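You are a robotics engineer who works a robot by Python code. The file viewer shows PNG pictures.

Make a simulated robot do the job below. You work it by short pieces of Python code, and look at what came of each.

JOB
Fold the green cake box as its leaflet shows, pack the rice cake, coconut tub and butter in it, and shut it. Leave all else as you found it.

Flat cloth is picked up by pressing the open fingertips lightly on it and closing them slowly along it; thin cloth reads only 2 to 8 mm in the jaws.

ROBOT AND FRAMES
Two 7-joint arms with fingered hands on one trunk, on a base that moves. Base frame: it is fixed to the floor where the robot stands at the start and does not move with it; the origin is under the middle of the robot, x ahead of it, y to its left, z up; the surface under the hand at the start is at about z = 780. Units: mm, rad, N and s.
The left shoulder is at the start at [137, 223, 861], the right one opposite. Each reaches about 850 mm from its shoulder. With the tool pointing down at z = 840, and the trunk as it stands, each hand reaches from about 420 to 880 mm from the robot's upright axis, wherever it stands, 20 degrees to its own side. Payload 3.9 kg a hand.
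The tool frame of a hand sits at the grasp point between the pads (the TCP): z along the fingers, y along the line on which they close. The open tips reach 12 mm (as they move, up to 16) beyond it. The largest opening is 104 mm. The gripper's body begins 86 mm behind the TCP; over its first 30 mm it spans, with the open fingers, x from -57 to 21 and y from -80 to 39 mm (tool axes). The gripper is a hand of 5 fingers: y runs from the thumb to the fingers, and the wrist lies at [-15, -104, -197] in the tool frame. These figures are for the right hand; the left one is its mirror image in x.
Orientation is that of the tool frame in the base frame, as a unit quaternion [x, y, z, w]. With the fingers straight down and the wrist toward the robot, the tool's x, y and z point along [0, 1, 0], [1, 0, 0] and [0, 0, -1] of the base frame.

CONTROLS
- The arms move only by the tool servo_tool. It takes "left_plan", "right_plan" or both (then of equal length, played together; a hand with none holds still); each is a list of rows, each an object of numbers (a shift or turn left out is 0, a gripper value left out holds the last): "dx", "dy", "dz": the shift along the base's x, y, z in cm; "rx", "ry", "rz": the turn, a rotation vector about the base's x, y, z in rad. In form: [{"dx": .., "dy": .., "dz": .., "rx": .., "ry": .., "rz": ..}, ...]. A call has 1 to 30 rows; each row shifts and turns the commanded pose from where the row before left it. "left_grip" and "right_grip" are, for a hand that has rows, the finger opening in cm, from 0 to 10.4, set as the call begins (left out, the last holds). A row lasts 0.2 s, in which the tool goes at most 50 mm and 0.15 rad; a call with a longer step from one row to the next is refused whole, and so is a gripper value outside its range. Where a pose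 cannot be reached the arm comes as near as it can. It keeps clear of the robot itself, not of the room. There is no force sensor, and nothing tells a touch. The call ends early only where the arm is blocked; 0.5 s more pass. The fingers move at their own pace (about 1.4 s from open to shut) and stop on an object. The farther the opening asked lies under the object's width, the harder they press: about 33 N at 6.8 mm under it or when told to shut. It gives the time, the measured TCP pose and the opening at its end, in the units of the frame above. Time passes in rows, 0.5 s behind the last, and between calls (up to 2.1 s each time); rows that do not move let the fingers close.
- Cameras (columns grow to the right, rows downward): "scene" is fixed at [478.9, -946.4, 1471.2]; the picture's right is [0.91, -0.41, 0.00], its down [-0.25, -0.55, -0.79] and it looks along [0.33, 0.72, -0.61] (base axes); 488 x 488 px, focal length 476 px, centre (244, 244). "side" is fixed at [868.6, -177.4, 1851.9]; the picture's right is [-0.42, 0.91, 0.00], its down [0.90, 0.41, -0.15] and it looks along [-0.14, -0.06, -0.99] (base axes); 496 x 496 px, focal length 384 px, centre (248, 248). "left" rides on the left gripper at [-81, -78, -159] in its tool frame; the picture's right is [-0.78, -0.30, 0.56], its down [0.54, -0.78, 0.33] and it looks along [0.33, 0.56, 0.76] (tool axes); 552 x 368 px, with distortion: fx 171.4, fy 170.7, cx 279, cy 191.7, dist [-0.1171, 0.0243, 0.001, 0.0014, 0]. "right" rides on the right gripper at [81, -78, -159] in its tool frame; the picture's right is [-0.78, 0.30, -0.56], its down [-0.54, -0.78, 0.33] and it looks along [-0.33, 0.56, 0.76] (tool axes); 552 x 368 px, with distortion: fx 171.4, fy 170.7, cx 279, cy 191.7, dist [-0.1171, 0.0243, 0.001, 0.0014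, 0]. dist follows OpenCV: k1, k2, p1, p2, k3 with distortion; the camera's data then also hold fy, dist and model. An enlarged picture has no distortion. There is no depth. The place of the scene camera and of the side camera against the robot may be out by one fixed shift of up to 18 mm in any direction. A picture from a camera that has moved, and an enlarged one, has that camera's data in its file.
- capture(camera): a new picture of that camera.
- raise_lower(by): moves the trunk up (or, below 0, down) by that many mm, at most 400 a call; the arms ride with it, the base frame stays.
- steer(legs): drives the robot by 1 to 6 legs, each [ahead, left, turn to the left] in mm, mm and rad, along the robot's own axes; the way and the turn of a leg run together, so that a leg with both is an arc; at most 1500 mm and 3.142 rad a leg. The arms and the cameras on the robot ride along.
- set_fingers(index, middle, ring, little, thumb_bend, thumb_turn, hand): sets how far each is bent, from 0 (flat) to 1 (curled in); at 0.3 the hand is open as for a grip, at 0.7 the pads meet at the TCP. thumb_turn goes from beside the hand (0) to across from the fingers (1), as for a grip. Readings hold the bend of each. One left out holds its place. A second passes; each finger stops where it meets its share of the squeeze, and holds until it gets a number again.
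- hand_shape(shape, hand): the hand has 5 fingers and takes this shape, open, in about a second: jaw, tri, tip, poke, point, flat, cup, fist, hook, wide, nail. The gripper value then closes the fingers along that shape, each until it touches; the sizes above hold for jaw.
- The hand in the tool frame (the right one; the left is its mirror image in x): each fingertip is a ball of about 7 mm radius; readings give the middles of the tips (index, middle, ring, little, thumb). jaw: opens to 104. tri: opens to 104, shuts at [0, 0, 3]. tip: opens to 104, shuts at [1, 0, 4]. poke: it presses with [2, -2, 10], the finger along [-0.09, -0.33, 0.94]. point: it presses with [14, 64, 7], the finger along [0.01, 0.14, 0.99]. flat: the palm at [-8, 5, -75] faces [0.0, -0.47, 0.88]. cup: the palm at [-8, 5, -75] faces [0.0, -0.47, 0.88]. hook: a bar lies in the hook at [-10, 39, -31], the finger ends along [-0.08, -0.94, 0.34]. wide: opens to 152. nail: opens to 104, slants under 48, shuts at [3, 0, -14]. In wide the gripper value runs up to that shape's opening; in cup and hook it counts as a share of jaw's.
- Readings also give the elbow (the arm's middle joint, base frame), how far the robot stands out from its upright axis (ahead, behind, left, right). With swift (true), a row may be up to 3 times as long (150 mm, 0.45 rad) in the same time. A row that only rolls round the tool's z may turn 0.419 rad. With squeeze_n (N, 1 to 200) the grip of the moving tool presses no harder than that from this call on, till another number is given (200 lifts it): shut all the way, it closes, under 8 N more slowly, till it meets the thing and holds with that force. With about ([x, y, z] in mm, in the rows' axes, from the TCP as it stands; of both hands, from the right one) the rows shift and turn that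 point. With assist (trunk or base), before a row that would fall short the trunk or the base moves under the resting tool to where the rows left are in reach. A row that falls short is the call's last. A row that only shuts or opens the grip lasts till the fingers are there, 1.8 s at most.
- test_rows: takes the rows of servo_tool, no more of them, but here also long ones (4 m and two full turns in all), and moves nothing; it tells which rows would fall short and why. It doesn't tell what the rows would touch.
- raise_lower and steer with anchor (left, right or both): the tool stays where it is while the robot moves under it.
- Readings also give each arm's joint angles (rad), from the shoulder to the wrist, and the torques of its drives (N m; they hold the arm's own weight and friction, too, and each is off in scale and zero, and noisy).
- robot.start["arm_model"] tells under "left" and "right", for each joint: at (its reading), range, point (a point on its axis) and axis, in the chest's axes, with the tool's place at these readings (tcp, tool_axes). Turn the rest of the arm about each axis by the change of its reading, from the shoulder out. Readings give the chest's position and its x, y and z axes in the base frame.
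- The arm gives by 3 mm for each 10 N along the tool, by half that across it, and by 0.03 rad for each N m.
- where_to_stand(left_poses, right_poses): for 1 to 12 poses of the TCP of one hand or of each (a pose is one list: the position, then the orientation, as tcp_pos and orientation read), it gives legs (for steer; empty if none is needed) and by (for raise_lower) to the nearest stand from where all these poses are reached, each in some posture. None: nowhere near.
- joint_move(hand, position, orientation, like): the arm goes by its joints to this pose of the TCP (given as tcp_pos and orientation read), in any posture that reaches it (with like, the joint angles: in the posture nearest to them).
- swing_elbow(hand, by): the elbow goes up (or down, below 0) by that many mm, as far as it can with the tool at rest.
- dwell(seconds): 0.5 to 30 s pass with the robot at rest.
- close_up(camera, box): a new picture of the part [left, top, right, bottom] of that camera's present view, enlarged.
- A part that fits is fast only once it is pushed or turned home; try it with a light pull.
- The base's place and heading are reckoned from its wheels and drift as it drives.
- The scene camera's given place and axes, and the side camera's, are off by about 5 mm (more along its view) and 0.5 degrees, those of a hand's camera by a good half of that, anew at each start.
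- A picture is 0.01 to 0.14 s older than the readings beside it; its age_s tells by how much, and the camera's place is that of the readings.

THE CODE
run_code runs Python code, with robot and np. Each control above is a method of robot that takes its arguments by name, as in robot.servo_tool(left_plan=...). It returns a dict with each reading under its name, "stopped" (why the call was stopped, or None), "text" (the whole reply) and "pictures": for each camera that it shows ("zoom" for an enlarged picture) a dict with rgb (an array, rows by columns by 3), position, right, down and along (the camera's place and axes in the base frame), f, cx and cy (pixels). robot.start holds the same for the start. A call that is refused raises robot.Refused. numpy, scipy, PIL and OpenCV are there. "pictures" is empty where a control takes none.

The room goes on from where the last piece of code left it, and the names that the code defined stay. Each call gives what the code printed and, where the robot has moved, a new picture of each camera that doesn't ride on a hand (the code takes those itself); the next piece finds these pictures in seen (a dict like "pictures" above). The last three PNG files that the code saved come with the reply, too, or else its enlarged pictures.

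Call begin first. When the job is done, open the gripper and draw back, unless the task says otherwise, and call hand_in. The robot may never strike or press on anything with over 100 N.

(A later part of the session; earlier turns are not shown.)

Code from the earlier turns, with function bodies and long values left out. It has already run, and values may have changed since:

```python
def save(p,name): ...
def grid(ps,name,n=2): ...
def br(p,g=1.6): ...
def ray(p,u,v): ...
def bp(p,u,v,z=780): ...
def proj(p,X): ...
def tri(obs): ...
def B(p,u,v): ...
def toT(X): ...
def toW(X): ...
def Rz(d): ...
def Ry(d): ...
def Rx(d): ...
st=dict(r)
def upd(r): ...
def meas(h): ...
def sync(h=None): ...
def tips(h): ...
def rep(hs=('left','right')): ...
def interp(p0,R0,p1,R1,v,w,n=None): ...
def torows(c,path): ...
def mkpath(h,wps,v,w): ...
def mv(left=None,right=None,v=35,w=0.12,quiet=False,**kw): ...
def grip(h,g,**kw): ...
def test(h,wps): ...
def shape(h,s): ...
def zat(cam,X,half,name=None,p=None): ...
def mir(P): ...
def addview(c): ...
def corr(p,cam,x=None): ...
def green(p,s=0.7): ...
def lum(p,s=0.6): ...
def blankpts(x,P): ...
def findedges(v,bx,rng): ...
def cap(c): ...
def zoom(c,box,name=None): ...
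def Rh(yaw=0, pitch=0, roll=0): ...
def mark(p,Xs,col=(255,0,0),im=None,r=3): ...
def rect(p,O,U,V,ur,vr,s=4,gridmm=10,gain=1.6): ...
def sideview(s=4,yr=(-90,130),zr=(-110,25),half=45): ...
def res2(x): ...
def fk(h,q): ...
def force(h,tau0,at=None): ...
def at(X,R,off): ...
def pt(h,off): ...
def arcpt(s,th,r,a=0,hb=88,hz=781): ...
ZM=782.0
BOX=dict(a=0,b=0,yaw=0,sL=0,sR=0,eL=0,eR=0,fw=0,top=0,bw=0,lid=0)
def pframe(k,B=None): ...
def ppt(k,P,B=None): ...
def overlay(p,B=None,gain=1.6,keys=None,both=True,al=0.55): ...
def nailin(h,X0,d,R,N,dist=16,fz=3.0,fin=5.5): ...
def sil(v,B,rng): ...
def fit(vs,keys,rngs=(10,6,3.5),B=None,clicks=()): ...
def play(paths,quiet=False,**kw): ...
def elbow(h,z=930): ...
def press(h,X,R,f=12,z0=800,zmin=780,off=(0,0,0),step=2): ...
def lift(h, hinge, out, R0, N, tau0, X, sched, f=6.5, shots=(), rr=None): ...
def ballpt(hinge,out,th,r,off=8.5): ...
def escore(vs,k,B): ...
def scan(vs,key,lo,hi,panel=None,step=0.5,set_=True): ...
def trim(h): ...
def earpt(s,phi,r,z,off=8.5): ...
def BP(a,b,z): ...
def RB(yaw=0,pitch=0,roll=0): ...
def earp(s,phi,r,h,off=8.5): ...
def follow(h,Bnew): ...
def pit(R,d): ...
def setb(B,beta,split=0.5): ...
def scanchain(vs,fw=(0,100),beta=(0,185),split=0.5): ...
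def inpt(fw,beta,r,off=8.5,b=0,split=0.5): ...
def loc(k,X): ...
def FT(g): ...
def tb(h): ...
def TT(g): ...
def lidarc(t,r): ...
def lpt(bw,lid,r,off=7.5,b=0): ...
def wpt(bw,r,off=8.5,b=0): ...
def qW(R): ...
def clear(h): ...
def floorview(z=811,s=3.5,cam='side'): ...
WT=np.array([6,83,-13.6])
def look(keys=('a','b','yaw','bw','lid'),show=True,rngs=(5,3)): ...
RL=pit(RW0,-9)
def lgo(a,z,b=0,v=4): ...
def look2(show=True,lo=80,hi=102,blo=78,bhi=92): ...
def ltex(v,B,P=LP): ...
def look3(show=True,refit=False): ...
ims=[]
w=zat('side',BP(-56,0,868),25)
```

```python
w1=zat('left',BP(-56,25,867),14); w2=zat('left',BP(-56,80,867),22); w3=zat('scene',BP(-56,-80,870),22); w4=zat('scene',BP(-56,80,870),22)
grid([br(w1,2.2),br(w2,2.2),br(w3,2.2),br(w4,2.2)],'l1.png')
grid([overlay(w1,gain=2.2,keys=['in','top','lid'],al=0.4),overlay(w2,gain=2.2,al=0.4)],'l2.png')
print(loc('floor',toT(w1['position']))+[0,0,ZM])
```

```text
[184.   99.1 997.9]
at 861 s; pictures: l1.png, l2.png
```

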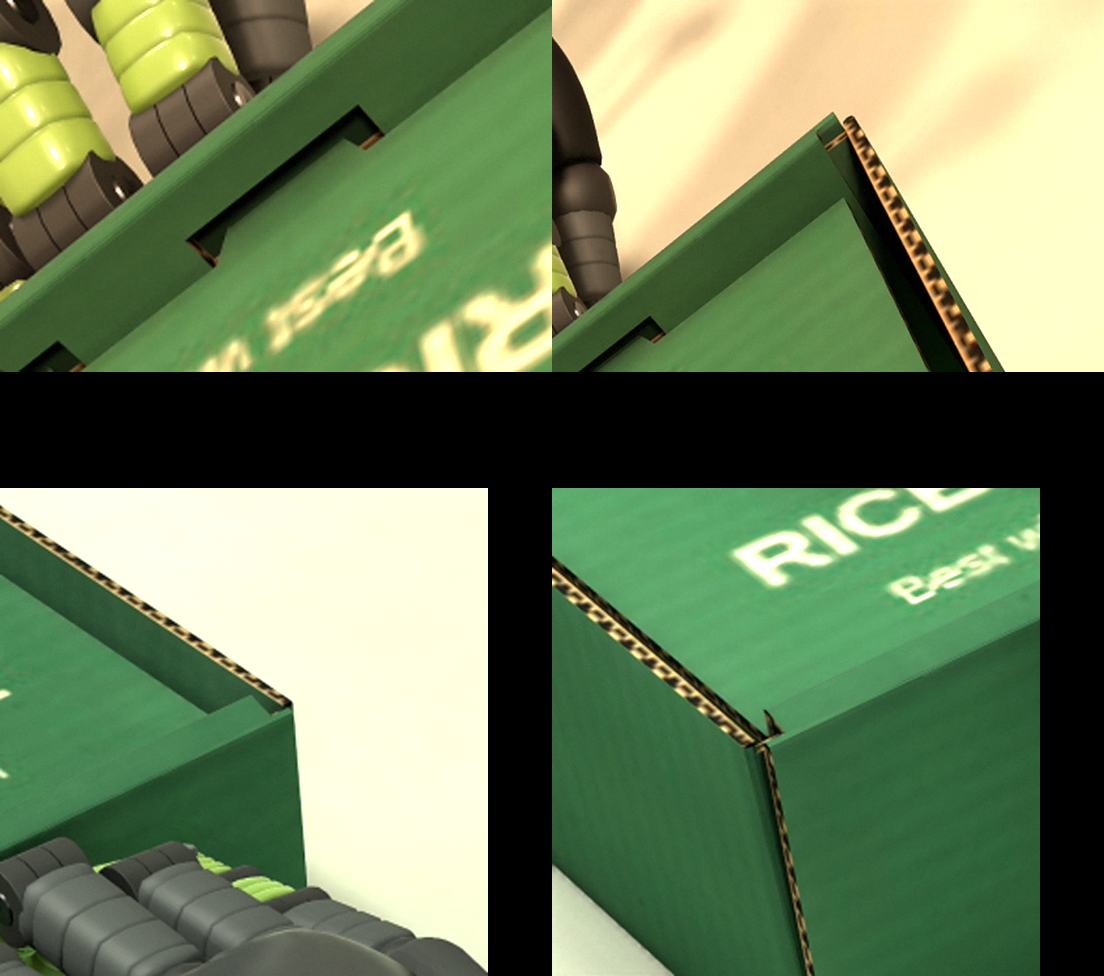

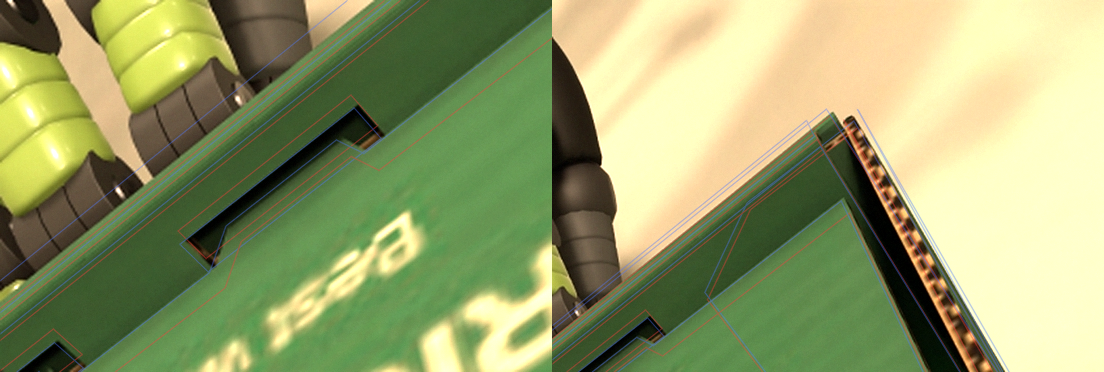

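```python
ims=[]
for a,z in [(9.5,877.5),(8.5,878.7),(7.5,880)]:
    lgo(a,z); T=look3(False)
    w=zat('left',BP(-56,25,867),14); ims.append(br(w,2.2))
    if T[2]>866.0: break
w=zat('side',BP(-56,0,868),25)
grid(ims+[br(w,1.9)],'l2.png')
```

```text
ncc 0.99 bw 86.8 tot 180.9 tongue tip [-57.6  -0.  865. ] left tips [[7.4, 10.0, 879.0], [9.1, -7.1, 878.7]] F [-2.1  0.1 -0.2]
ncc 0.99 bw 86.8 tot 180.9 tongue tip [-57.6  -0.  865. ] left tips [[5.7, 10.6, 878.8], [7.5, -6.5, 878.5]] F [-1.8 -0.8 -0.8]
ncc 0.98 bw 86.8 tot 180.9 tongue tip [-57.6  -0.  865. ] left tips [[6.7, 11.8, 879.3], [8.4, -5.2, 879.0]] F [-1.6 -1.  -1.1]
at 863 s; pictures: scene, side, l2.png
```

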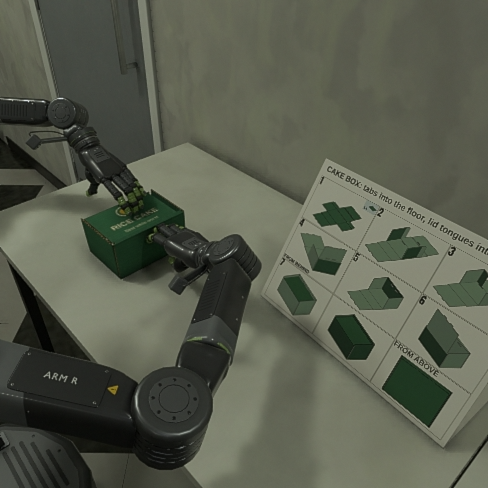

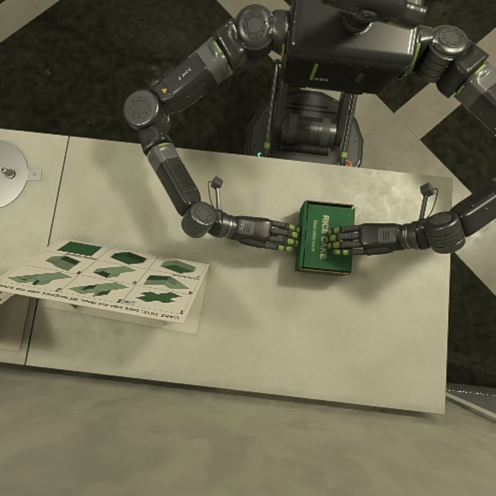

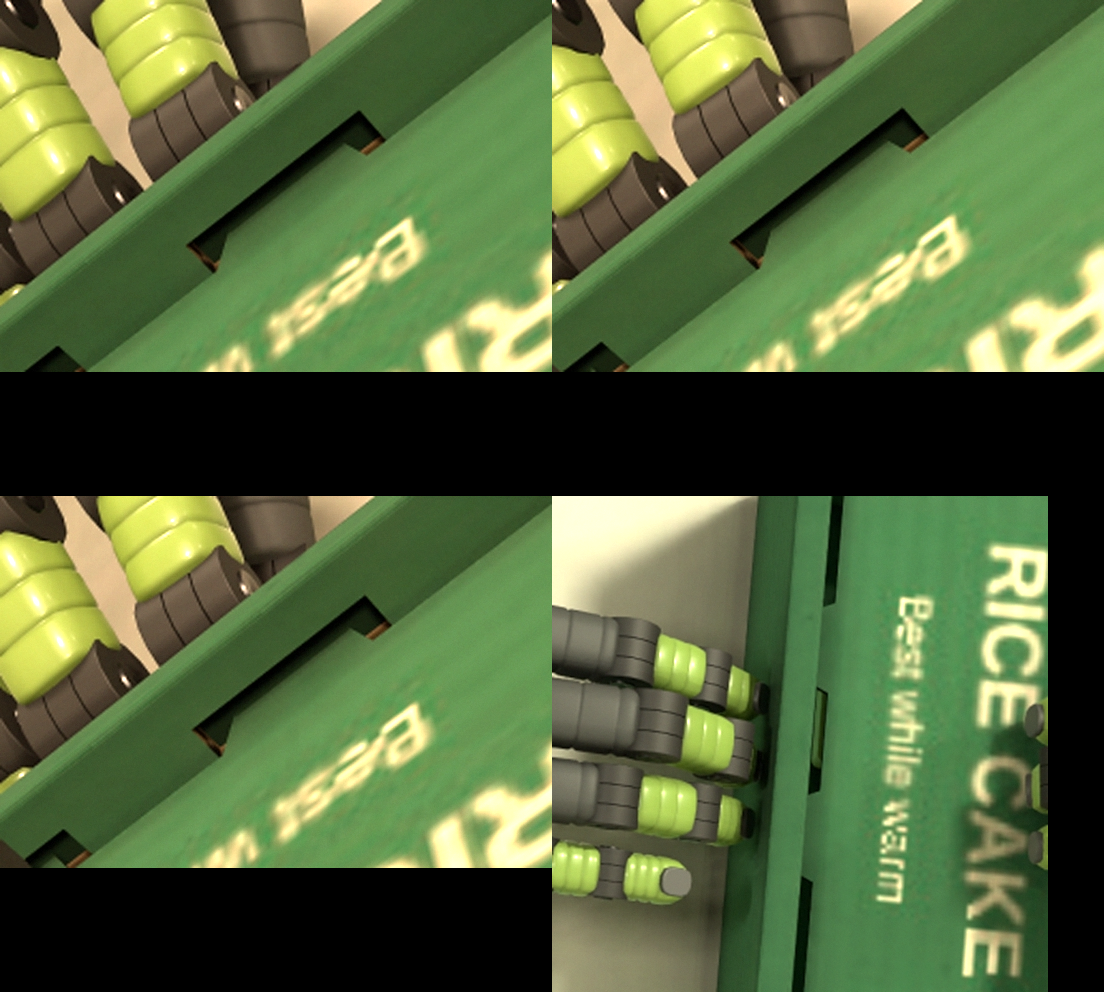

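```python
print({k:v for k,v in st.items() if 'bend' in k or 'finger' in k})
upd(robot.set_fingers(thumb_bend=0.65,hand='left'))
print(tb('left').round(1))
T=look3(True)
```

```text
{'left_finger_gap': 151.0, 'left_bend': [0.14, 0.16, 0.13, 0.0, 0.0, 1.0], 'left_fingertips': [[-6.0, 83.9, -13.8], [11.1, 83.3, -13.7], [27.4, 83.1, -16.9], [45.7, 76.7, -36.9], [-1.3, -83.2, -16.2]], 'right_finger_gap': 49.6, 'right_bend': [0.14, 0.16, 0.13, 0.0, 0.98, 1.0], 'right_fingertips': [[4.8, 82.9, -13.8], [-11.1, 83.3, -12.5], [-27.4, 84.2, -16.8], [-46.7, 77.4, -37.4], [-11.1, 19.7, -12.5]]}
[[  6.8  11.9 879.2]
 [  8.5  -5.2 878.9]
 [ 10.3 -21.4 881.9]
 [ 20.8 -39.1 900.7]
 [136.1   3.9 843.7]]
ncc 0.98 bw 86.8 tot 180.9 tongue tip [-57.6  -0.  865. ] left tips [[6.8, 11.9, 879.2], [8.5, -5.2, 878.9]] F [-1.9 -0.3 -0.4]
at 864 s; pictures: scene, side, l1.png
```

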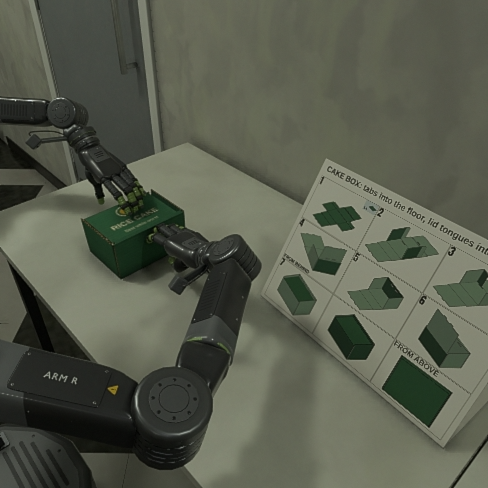

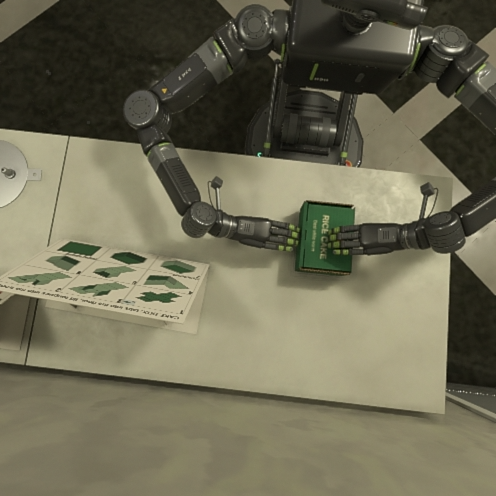

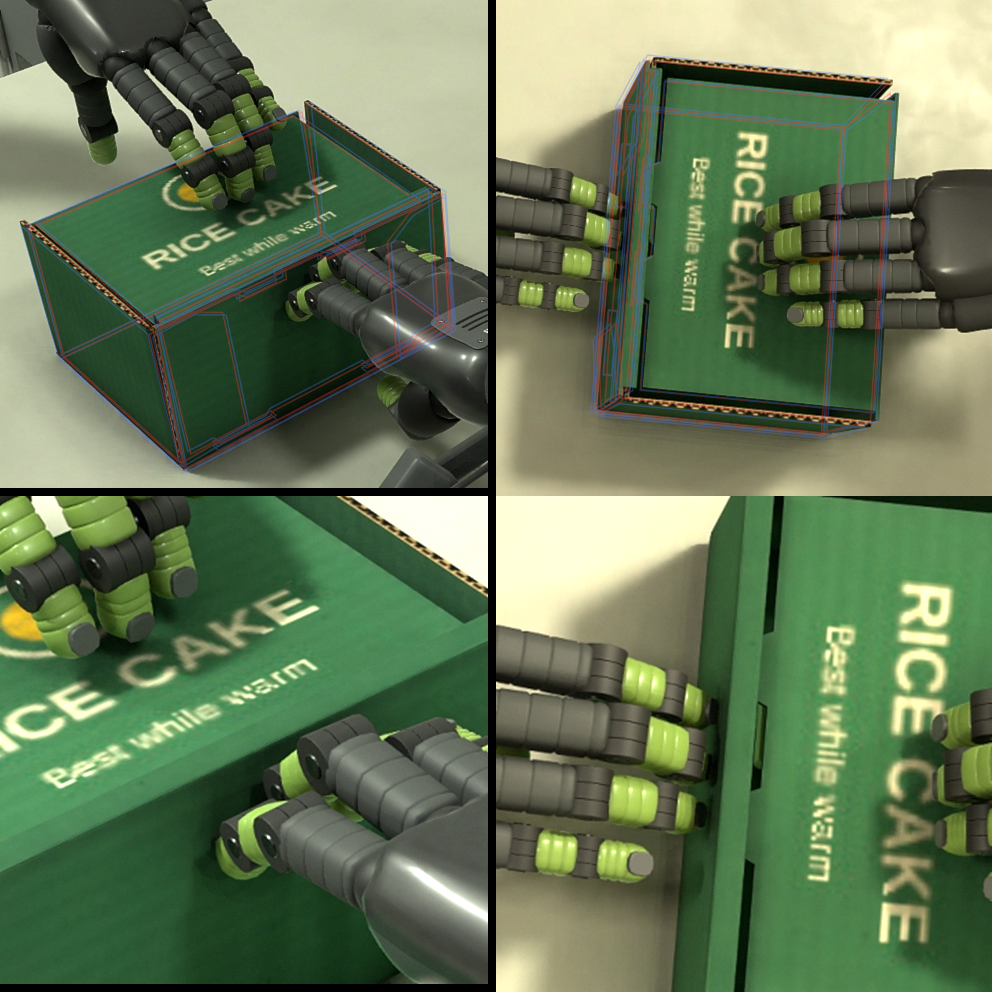

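```python
upd(robot.dwell(seconds=1.0))
print(st['left_bend'],tb('left').round(1))
T=look3(False)
```

```text
[0.14, 0.16, 0.13, 0.0, 0.33, 1.0] [[  6.8  11.9 879.2]
 [  8.5  -5.2 878.9]
 [ 10.3 -21.4 881.9]
 [ 20.8 -39.1 900.7]
 [122.9   0.6 842.4]]
ncc 0.98 bw 86.8 tot 180.9 tongue tip [-57.6  -0.  865. ] left tips [[6.8, 11.9, 879.2], [8.5, -5.2, 878.9]] F [-1.9 -0.1 -0.3]
at 865 s; pictures: scene, side, 1395_zoom.png, 1396_zoom.png
```

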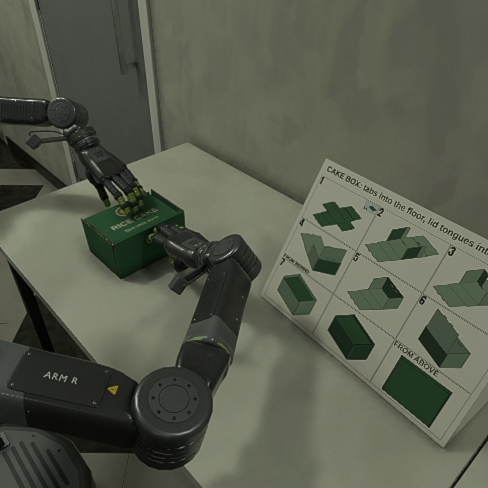

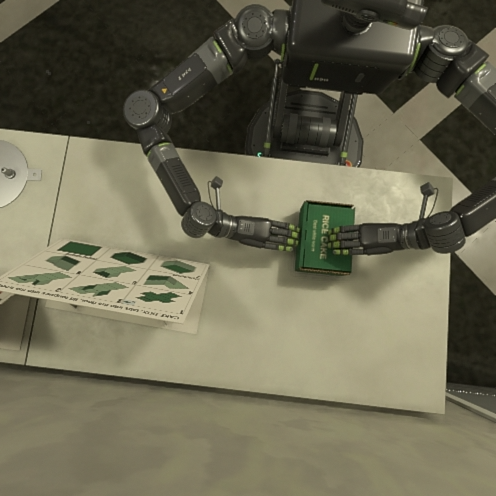

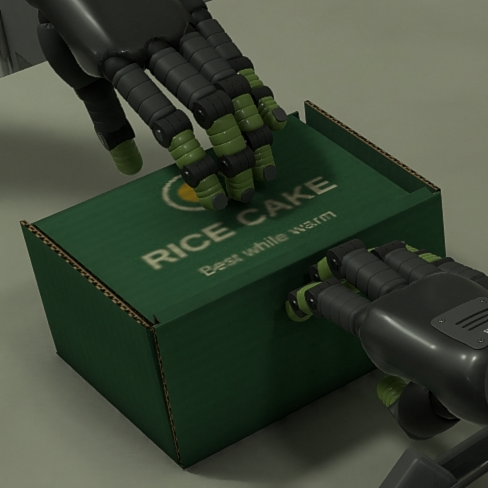

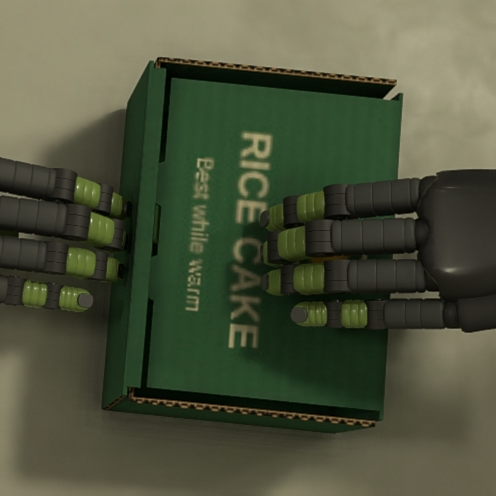

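```python
for i in range(6):
    upd(robot.dwell(seconds=1.0))
    print(st['left_bend'],tb('left')[4].round(1))
    if st['left_bend'][4]>0.63: break
T=look3(False)
```

```text
[0.14, 0.16, 0.13, 0.0, 0.33, 1.0] [122.9   0.6 842.4]
[0.14, 0.16, 0.13, 0.0, 0.33, 1.0] [123.4  -0.6 842. ]
[0.14, 0.16, 0.13, 0.0, 0.32, 1.0] [122.6   0.9 843. ]
[0.14, 0.16, 0.13, 0.0, 0.33, 1.0] [121.5   1.  842.6]
[0.14, 0.16, 0.13, 0.0, 0.33, 1.0] [122.    0.8 843.3]
[0.14, 0.16, 0.13, 0.0, 0.33, 1.0] [121.7   0.8 842. ]
ncc 0.99 bw 86.6 tot 180.9 tongue tip [-57.3   0.  865. ] left tips [[6.8, 11.9, 879.2], [8.5, -5.2, 878.9]] F [-1.8 -0.5 -0.7]
at 871 s; pictures: scene, side, 1404_zoom.png, 1405_zoom.png
```

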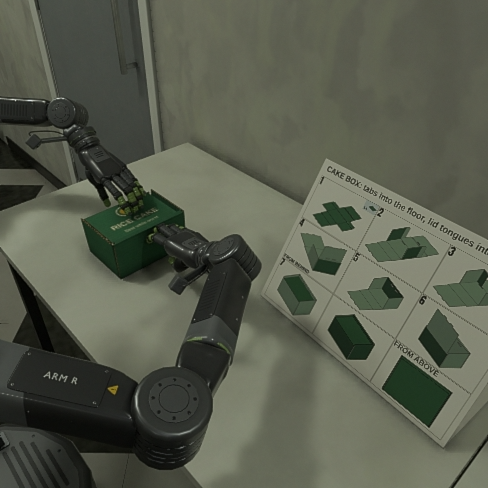

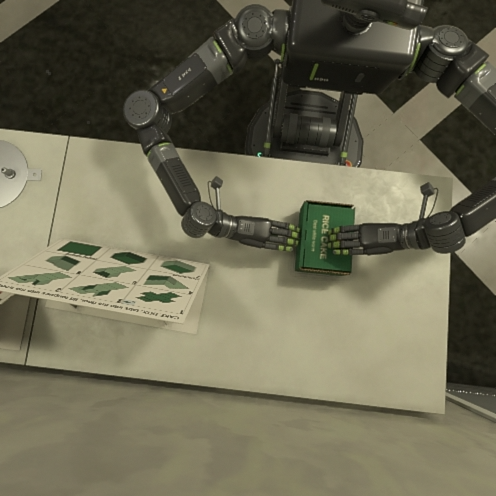

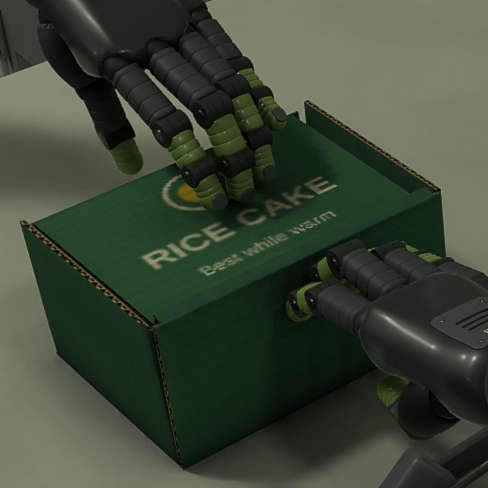

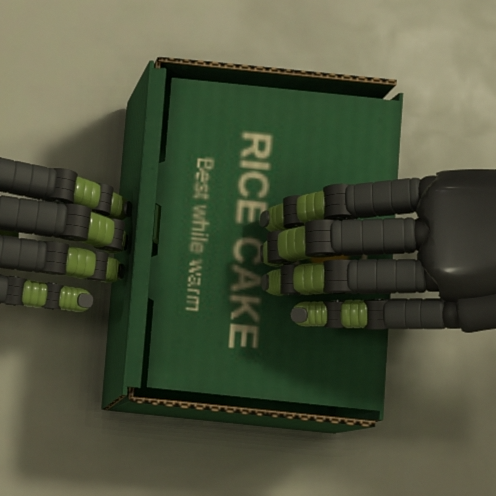

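```python
for i in range(3):
    r=robot.set_fingers(thumb_bend=0.65,hand='left'); upd(r)
    upd(robot.dwell(seconds=0.6))
    print(r['stopped'],st['left_bend'],tb('left')[4].round(1))
    if st['left_bend'][4]>0.6: break
T=look3(False)
```

```text
None [0.14, 0.16, 0.13, 0.0, 0.33, 1.0] [121.7   0.8 842. ]
None [0.14, 0.16, 0.13, 0.0, 0.33, 1.0] [123.   -0.3 842.5]
None [0.14, 0.16, 0.13, 0.0, 0.33, 1.0] [123.   -0.3 842.5]
ncc 0.99 bw 86.6 tot 180.9 tongue tip [-57.3   0.  865. ] left tips [[6.8, 11.9, 879.2], [8.5, -5.2, 878.9]] F [-1.9 -0.4 -0.7]
at 877 s; pictures: scene, side, 1413_zoom.png, 1414_zoom.png
```

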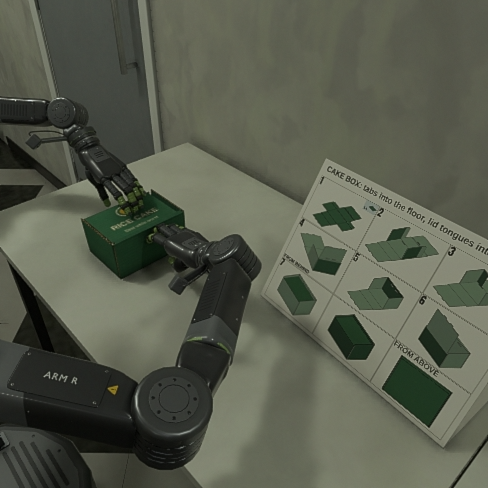

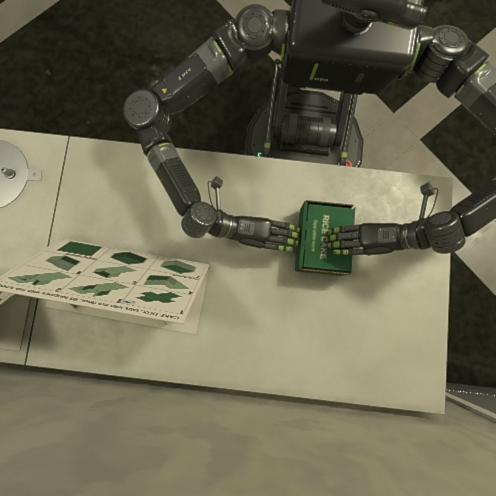

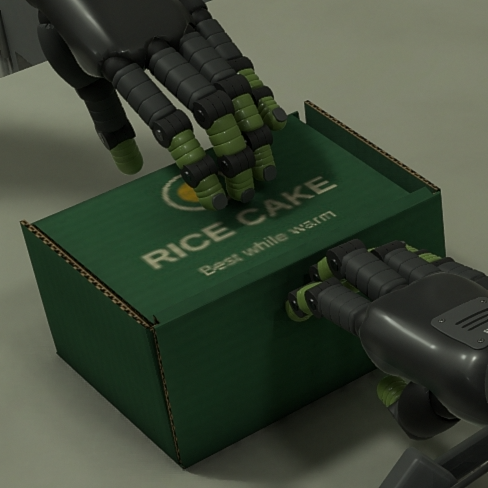

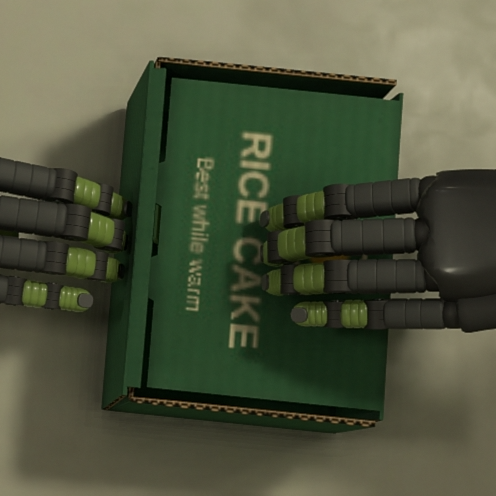

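```python
lgo(-32,881,v=10); print(tb('left').round(1)); T=look3(False)
tl=np.array(st['left_joint torques']); tr=np.array(st['right_joint torques'])
for a in (-36,-38.5,-41):
    lgo(a,881,v=3); print('thumb',tb('left')[4].round(1),'FL',force('left',tl).round(1),'FR',force('right',tr).round(1)); T=look3(False)
w=zat('left',BP(-56,25,867),16); w2=zat('side',BP(0,0,860),45)
grid([br(w,2.2),overlay(w2,al=0.35)],'l2.png')
```

```text
[[-33.   11.1 879.8]
 [-31.3  -6.  879.5]
 [-29.5 -22.2 882.5]
 [-19.  -40.  901.3]
 [ 81.7  -0.3 843.2]]
ncc 0.68 bw 86.6 tot 180.9 tongue tip [-57.3   0.  865. ] left tips [[-33.0, 11.1, 879.8], [-31.3, -6.0, 879.5]] F [-2.3 -0.1 -1. ]
thumb [ 80.9  -0.3 844. ] FL [-0.   0.4  0.4] FR [-0.  -0.2  0.1]
ncc 0.6 bw 86.6 tot 180.9 tongue tip [-57.3   0.  865. ] left tips [[-37.1, 10.9, 881.0], [-35.4, -6.1, 880.7]] F [-2.3  0.3 -0.6]
thumb [ 79.2  -0.6 843.6] FL [-0.4  1.   0.8] FR [-0.3 -0.7  0.3]
ncc 0.5 bw 86.6 tot 181.1 tongue tip [-57.3   0.  864.5] left tips [[-40.9, 10.8, 879.6], [-39.2, -6.2, 879.3]] F [-2.7  0.8 -0.1]
thumb [ 79.2  -2.4 843.7] FL [-0.2  0.9 -0.3] FR [-0.1 -0.7  0. ]
ncc 0.53 bw 86.6 tot 181.1 tongue tip [-57.3   0.  864.5] left tips [[-42.3, 10.1, 880.2], [-40.5, -6.9, 879.9]] F [-2.5  0.8 -1.2]
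at 880 s; pictures: scene, side, l2.png
```

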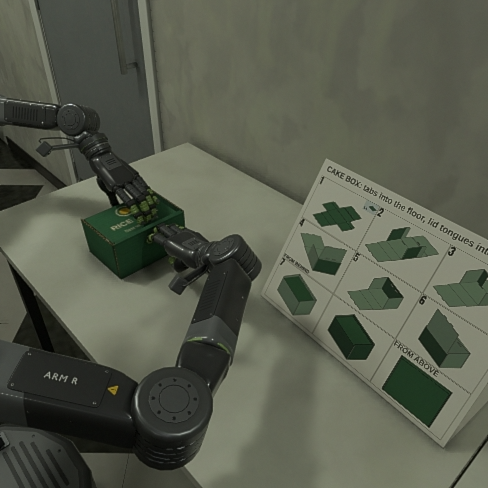

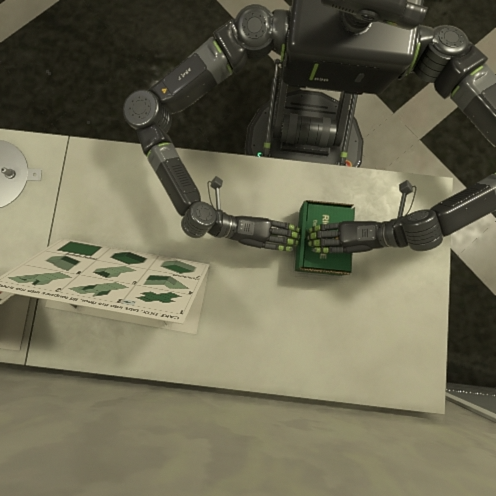

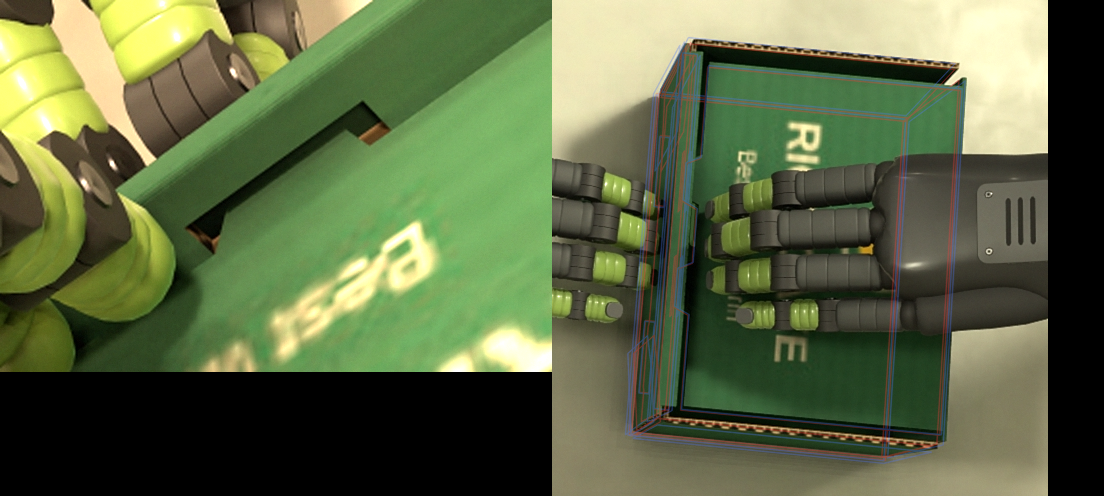

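```python
print(st['left_bend'])
upd(robot.servo_tool(left_plan=[{'dx':0}],squeeze_n=13))
print(st['left_bend'],tb('left')[4].round(1))
upd(robot.set_fingers(thumb_bend=0.5,hand='left'))
print(st['left_bend'],'thumb',tb('left')[4].round(1),'FL',force('left',tl).round(1),'FR',force('right',tr).round(1)); T=look3(False)
w=zat('left',BP(-56,25,867),16); w2=zat('side',BP(0,0,860),45); w3=zat('left',BP(66,0,850),70)
grid([br(w,2.2),overlay(w2,al=0.35),br(w3,1.8)],'l2.png')
```

```text
[0.14, 0.16, 0.13, 0.0, 0.33, 1.0]
[0.14, 0.16, 0.13, 0.0, 0.33, 1.0] [ 79.   -2.4 843.8]
[0.14, 0.16, 0.13, 0.0, 0.33, 1.0] thumb [ 82.6  -2.3 844.2] FL [ 0.1 -0.4  0.1] FR [-0.  -0.6  0.2]
ncc 0.54 bw 86.6 tot 181.1 tongue tip [-57.3   0.  864.5] left tips [[-42.6, 10.1, 880.6], [-40.9, -6.9, 880.3]] F [-2.2 -0.5 -0.9]
at 881 s; pictures: scene, side, l2.png
```

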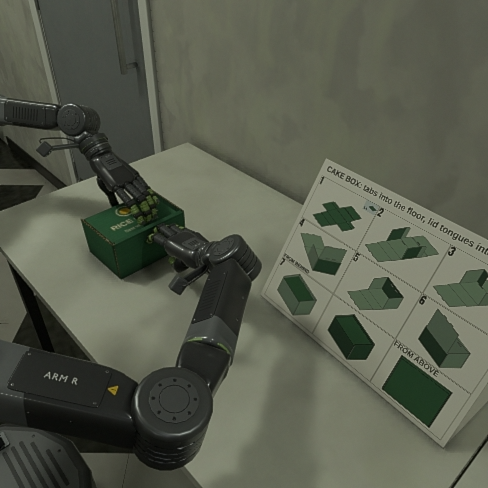

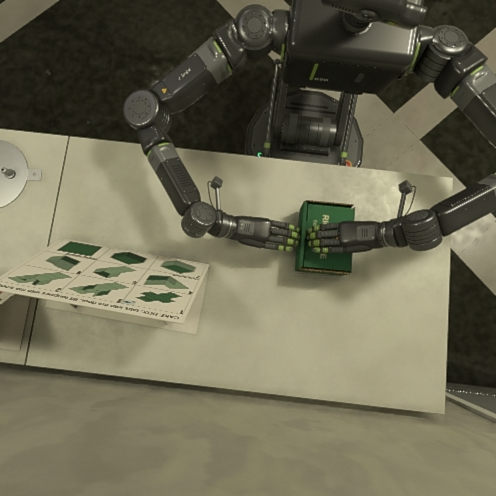

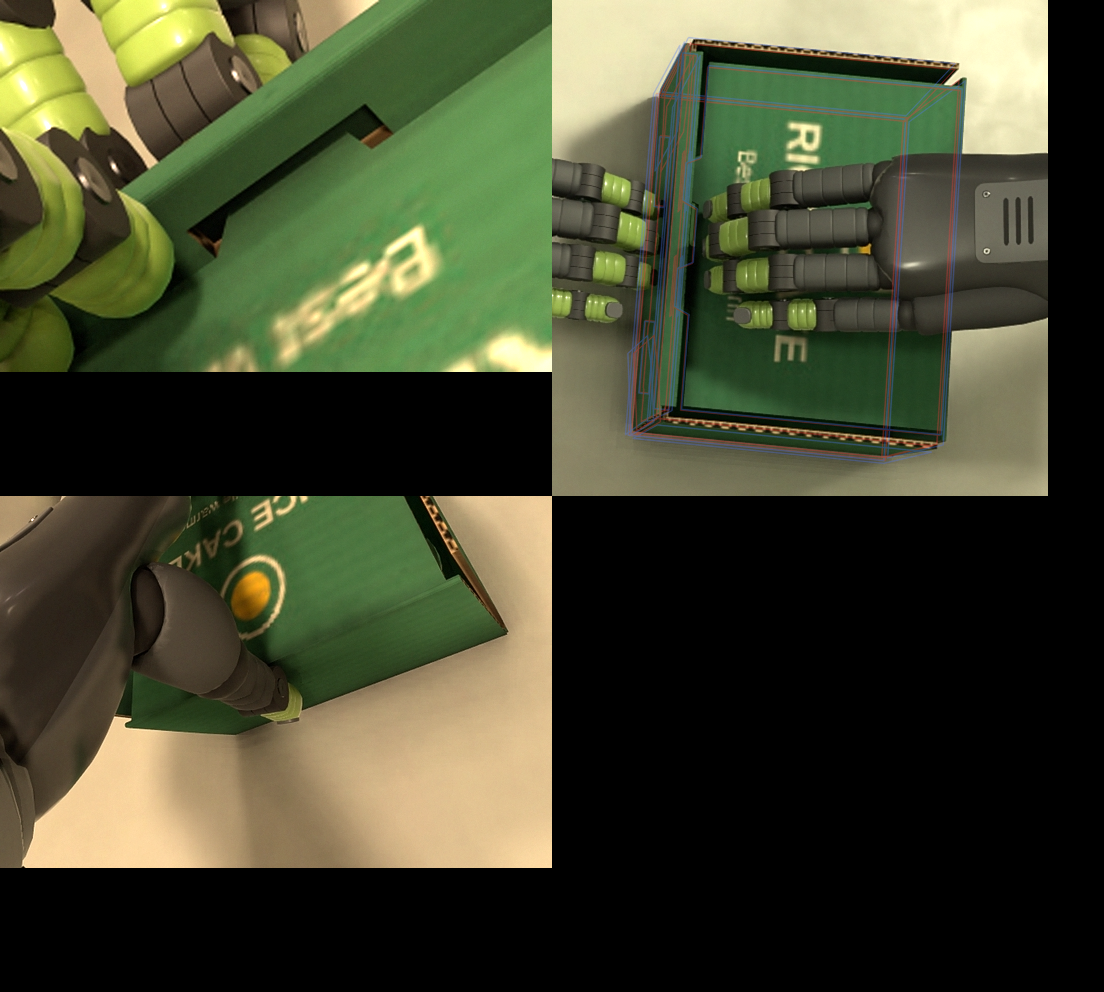

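```python
upd(robot.set_fingers(thumb_bend=0.85,hand='left'))
print(st['left_bend'],'thumb',tb('left')[4].round(1),'FL',force('left',tl).round(1),'FR',force('right',tr).round(1)); T=look3(False)
w=zat('left',BP(-56,25,867),16); w2=zat('side',BP(0,0,860),45); w3=zat('left',BP(66,0,850),70)
grid([br(w,2.2),overlay(w2,al=0.35),br(w3,1.8)],'l2.png')
```

```text
[0.14, 0.16, 0.13, 0.0, 0.33, 1.0] thumb [ 72.3   0.2 844.8] FL [ 0.9  8.1 -0. ] FR [-0.7 -6.6  2.2]
ncc 0.6 bw 90.0 tot 181.3 tongue tip [-62.3   0.  864.2] left tips [[-39.2, 10.9, 881.1], [-37.4, -6.1, 880.9]] F [-1.4  8.  -1. ]
at 882 s; pictures: scene, side, l2.png
```

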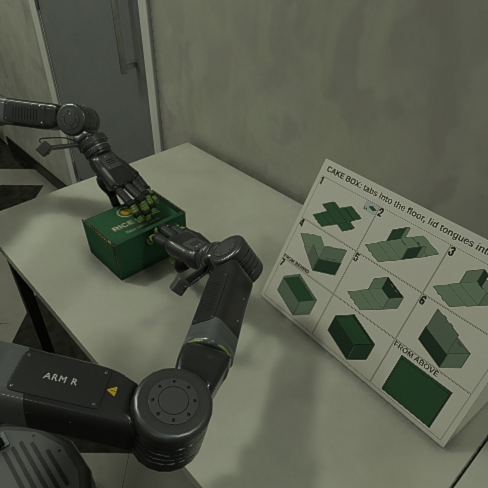

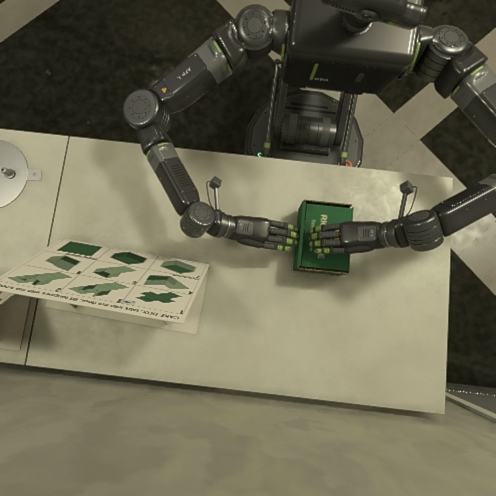

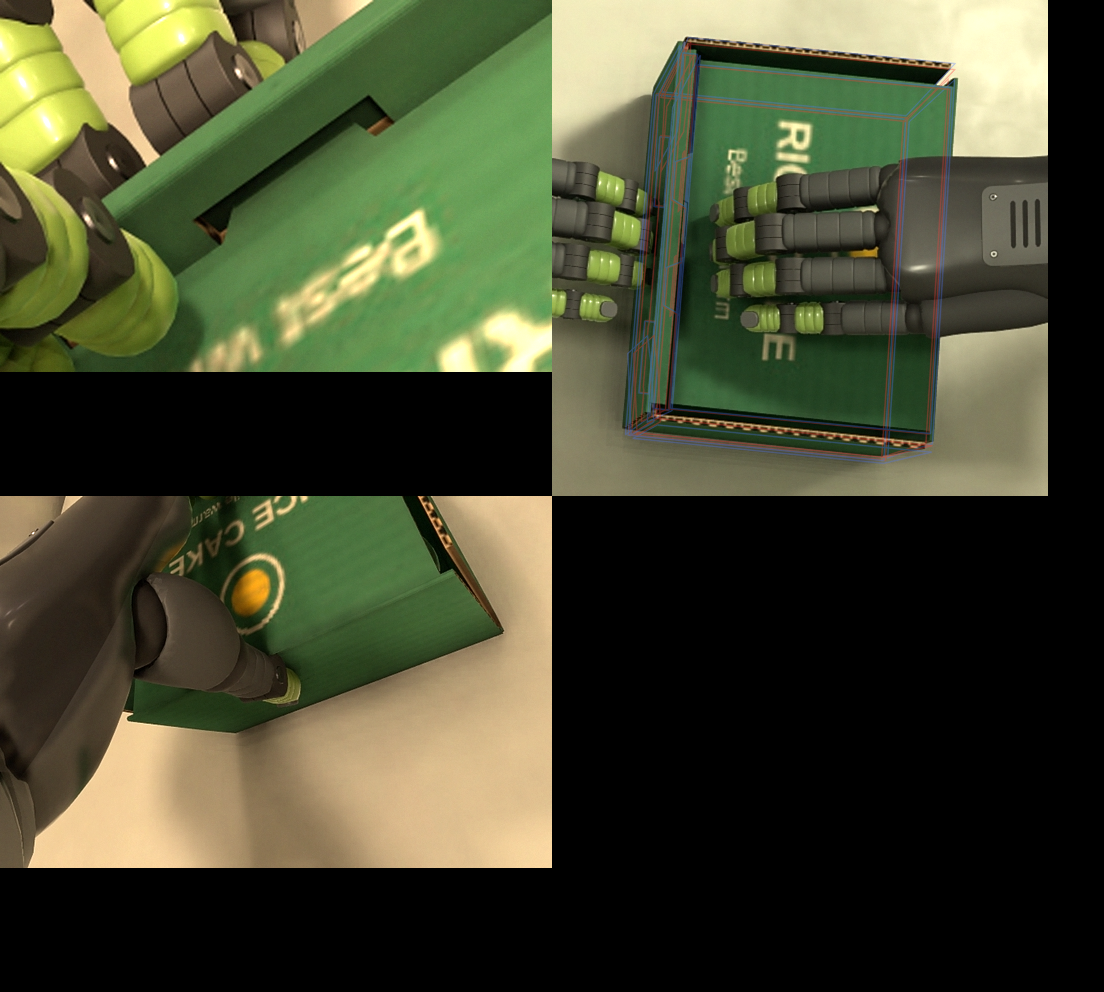

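```python
BOX['bw']=87.5; BOX['lid']=93.5; BOX['b']-=3
C=BP(0,0,850)
v1=zat('scene',C,60); v2=zat('side',C,50); v3=cap('left'); v4=cap('right')
fit([v1,v2,v3],['a','b','yaw','bw','fw','sL','sR'],(6,4,3))
T=look3(False)
w1=zat('side',BP(-56,55,868),16); w2=zat('side',BP(64,80,868),16); w3=zat('side',BP(64,-80,868),16); w4=zat('scene',BP(64,88,850),25)
grid([br(w,2) for w in (w1,w2,w3,w4)],'l1.png')
grid([overlay(w,gain=2,al=0.4) for w in (w1,w2,w3,w4)],'l2.png')
```

```text
{'a': -87.6, 'b': 19.5, 'yaw': 91.4, 'bw': 88.6, 'fw': 89.6, 'sL': 90.7, 'sR': 88.2} n {'sL': 28, 'fw': 36, 'bw': 81, 'lid': 18, 'sR': 50, 'in': 14, 'eL': 1, 'floor': 6} med 0.61
ncc 0.57 bw 89.8 tot 180.7 tongue tip [-62.    0.  865.6] left tips [[-38.0, 9.2, 881.1], [-36.1, -7.8, 880.9]] F [-1.4  8.  -1. ]
at 882 s; pictures: l1.png, l2.png
```

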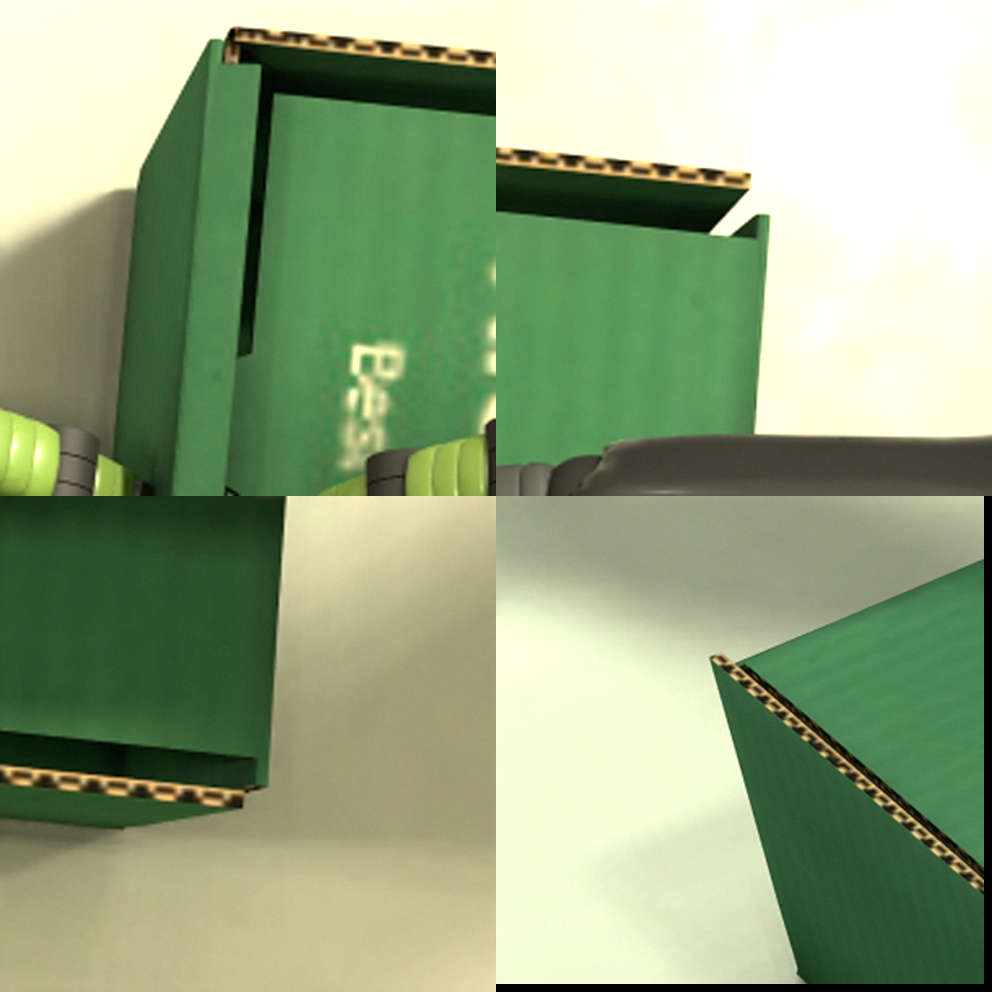

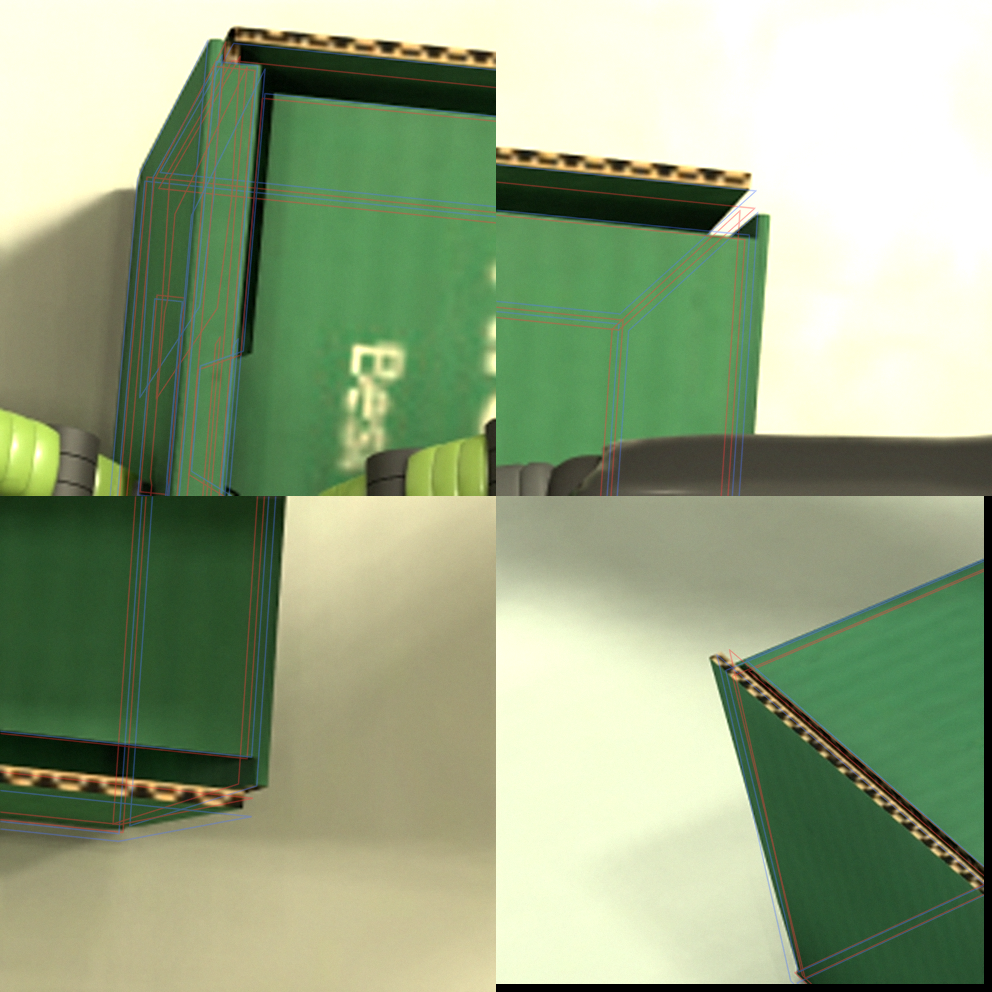

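```python
upd(robot.set_fingers(thumb_bend=0.3,hand='left'))
print('thumb',tb('left')[4].round(1),'FL',force('left',tl).round(1),'FR',force('right',tr).round(1))
w0=zat('left',BP(-56,25,867),16)
mv(left=at(BP(-10,-75,900),RL,WT),v=15,quiet=True)
print(tb('left').round(1), loc('floor',toT(cap('left')['position']))+[0,0,ZM])
w1=zat('left',BP(-56,25,867),16); w2=zat('left',BP(-56,-25,867),16); w3=zat('side',BP(-56,0,868),25)
grid([br(w,2.2) for w in (w0,w1,w2,w3)],'l1.png')
```

```text
thumb [ 75.4  -5.1 844.9] FL [ 0.1  3.  -0.3] FR [-0.3 -3.6  1.6]
[[ -14.6  -63.6  901.6]
 [ -12.8  -80.6  901.3]
 [ -10.9  -96.8  904.3]
 [  -0.3 -114.5  923. ]
 [  96.6  -76.1  866.8]] [ 163.6   26.2 1021.6]
at 885 s; pictures: scene, side, l1.png
```

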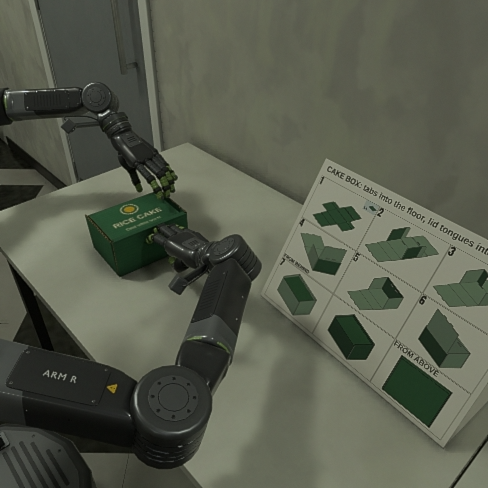

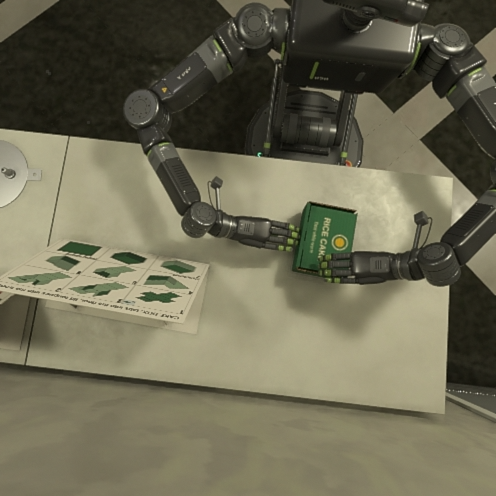

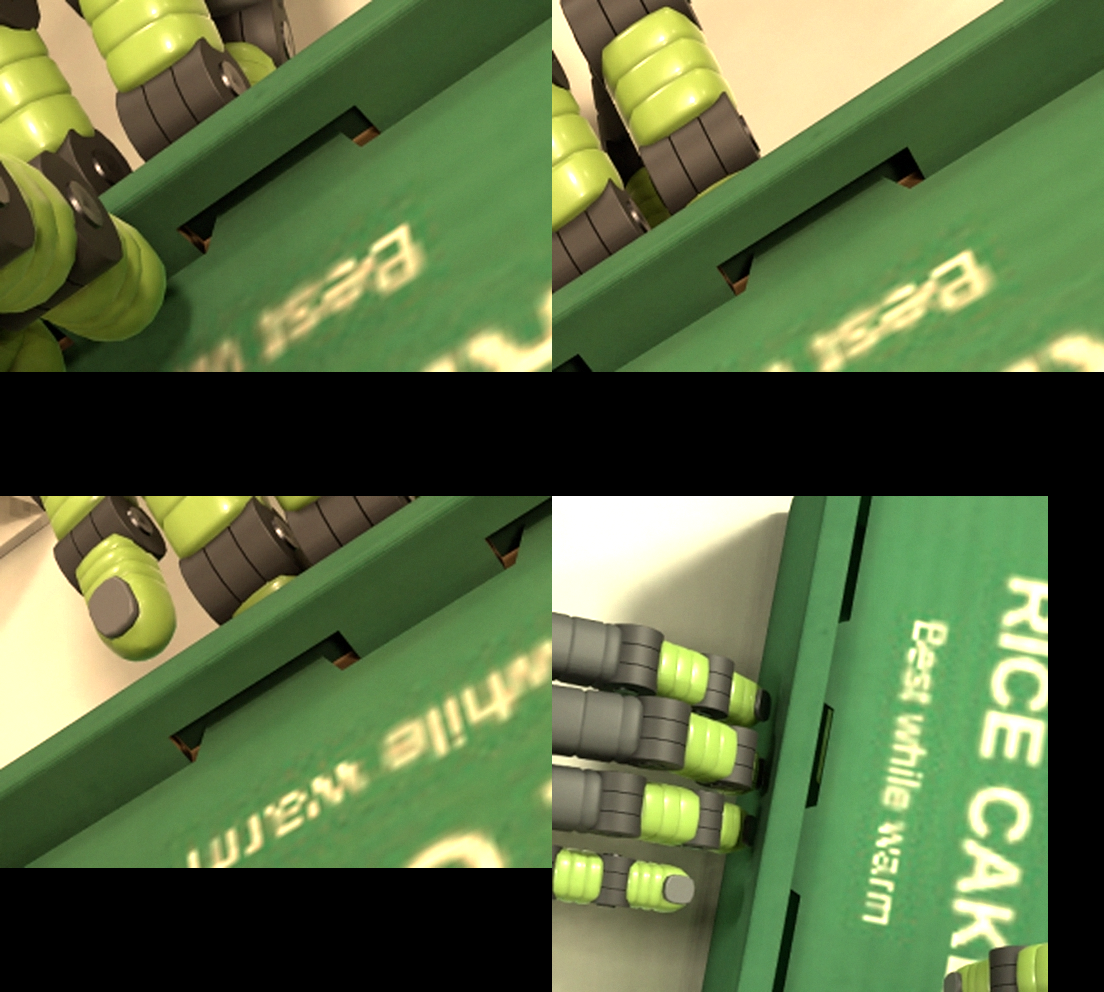

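```python
BOX.update(bw=86.8,lid=94.1,sL=88,sR=89,fw=90,yaw=BOX['yaw']-4)
C=BP(0,0,850)
v1=zat('scene',C,60); v2=zat('side',C,50); v3=zat('left',BP(0,0,840),110)
fit([v1,v2,v3],['a','b','yaw'],(14,9,5,3))
fit([v1,v2,v3],['a','b','yaw','bw','fw','sL','sR'],(4,3))
T=look3(False)
grid([overlay(v,al=0.4) for v in (v1,v2,v3)],'l1.png')
```

```text
{'a': -80.6, 'b': 22.3, 'yaw': 87.4} n {'sL': 32, 'fw': 22, 'bw': 102, 'lid': 16, 'sR': 41, 'in': 7, 'eL': 1, 'floor': 4} med 0.72
{'a': -80.7, 'b': 24.2, 'yaw': 86.5, 'bw': 88.5, 'fw': 90.1, 'sL': 88.1, 'sR': 87.8} n {'sL': 30, 'fw': 50, 'bw': 101, 'lid': 18, 'sR': 34, 'in': 6, 'eL': 2, 'floor': 5} med 0.55
ncc 0.54 bw 89.7 tot 180.6 tongue tip [-61.8   0.  865.8] left tips [[-14.2, -58.0, 901.6], [-11.0, -74.8, 901.3]] F [-1.6 -1.6 -2.1]
at 885 s; pictures: l1.png
```

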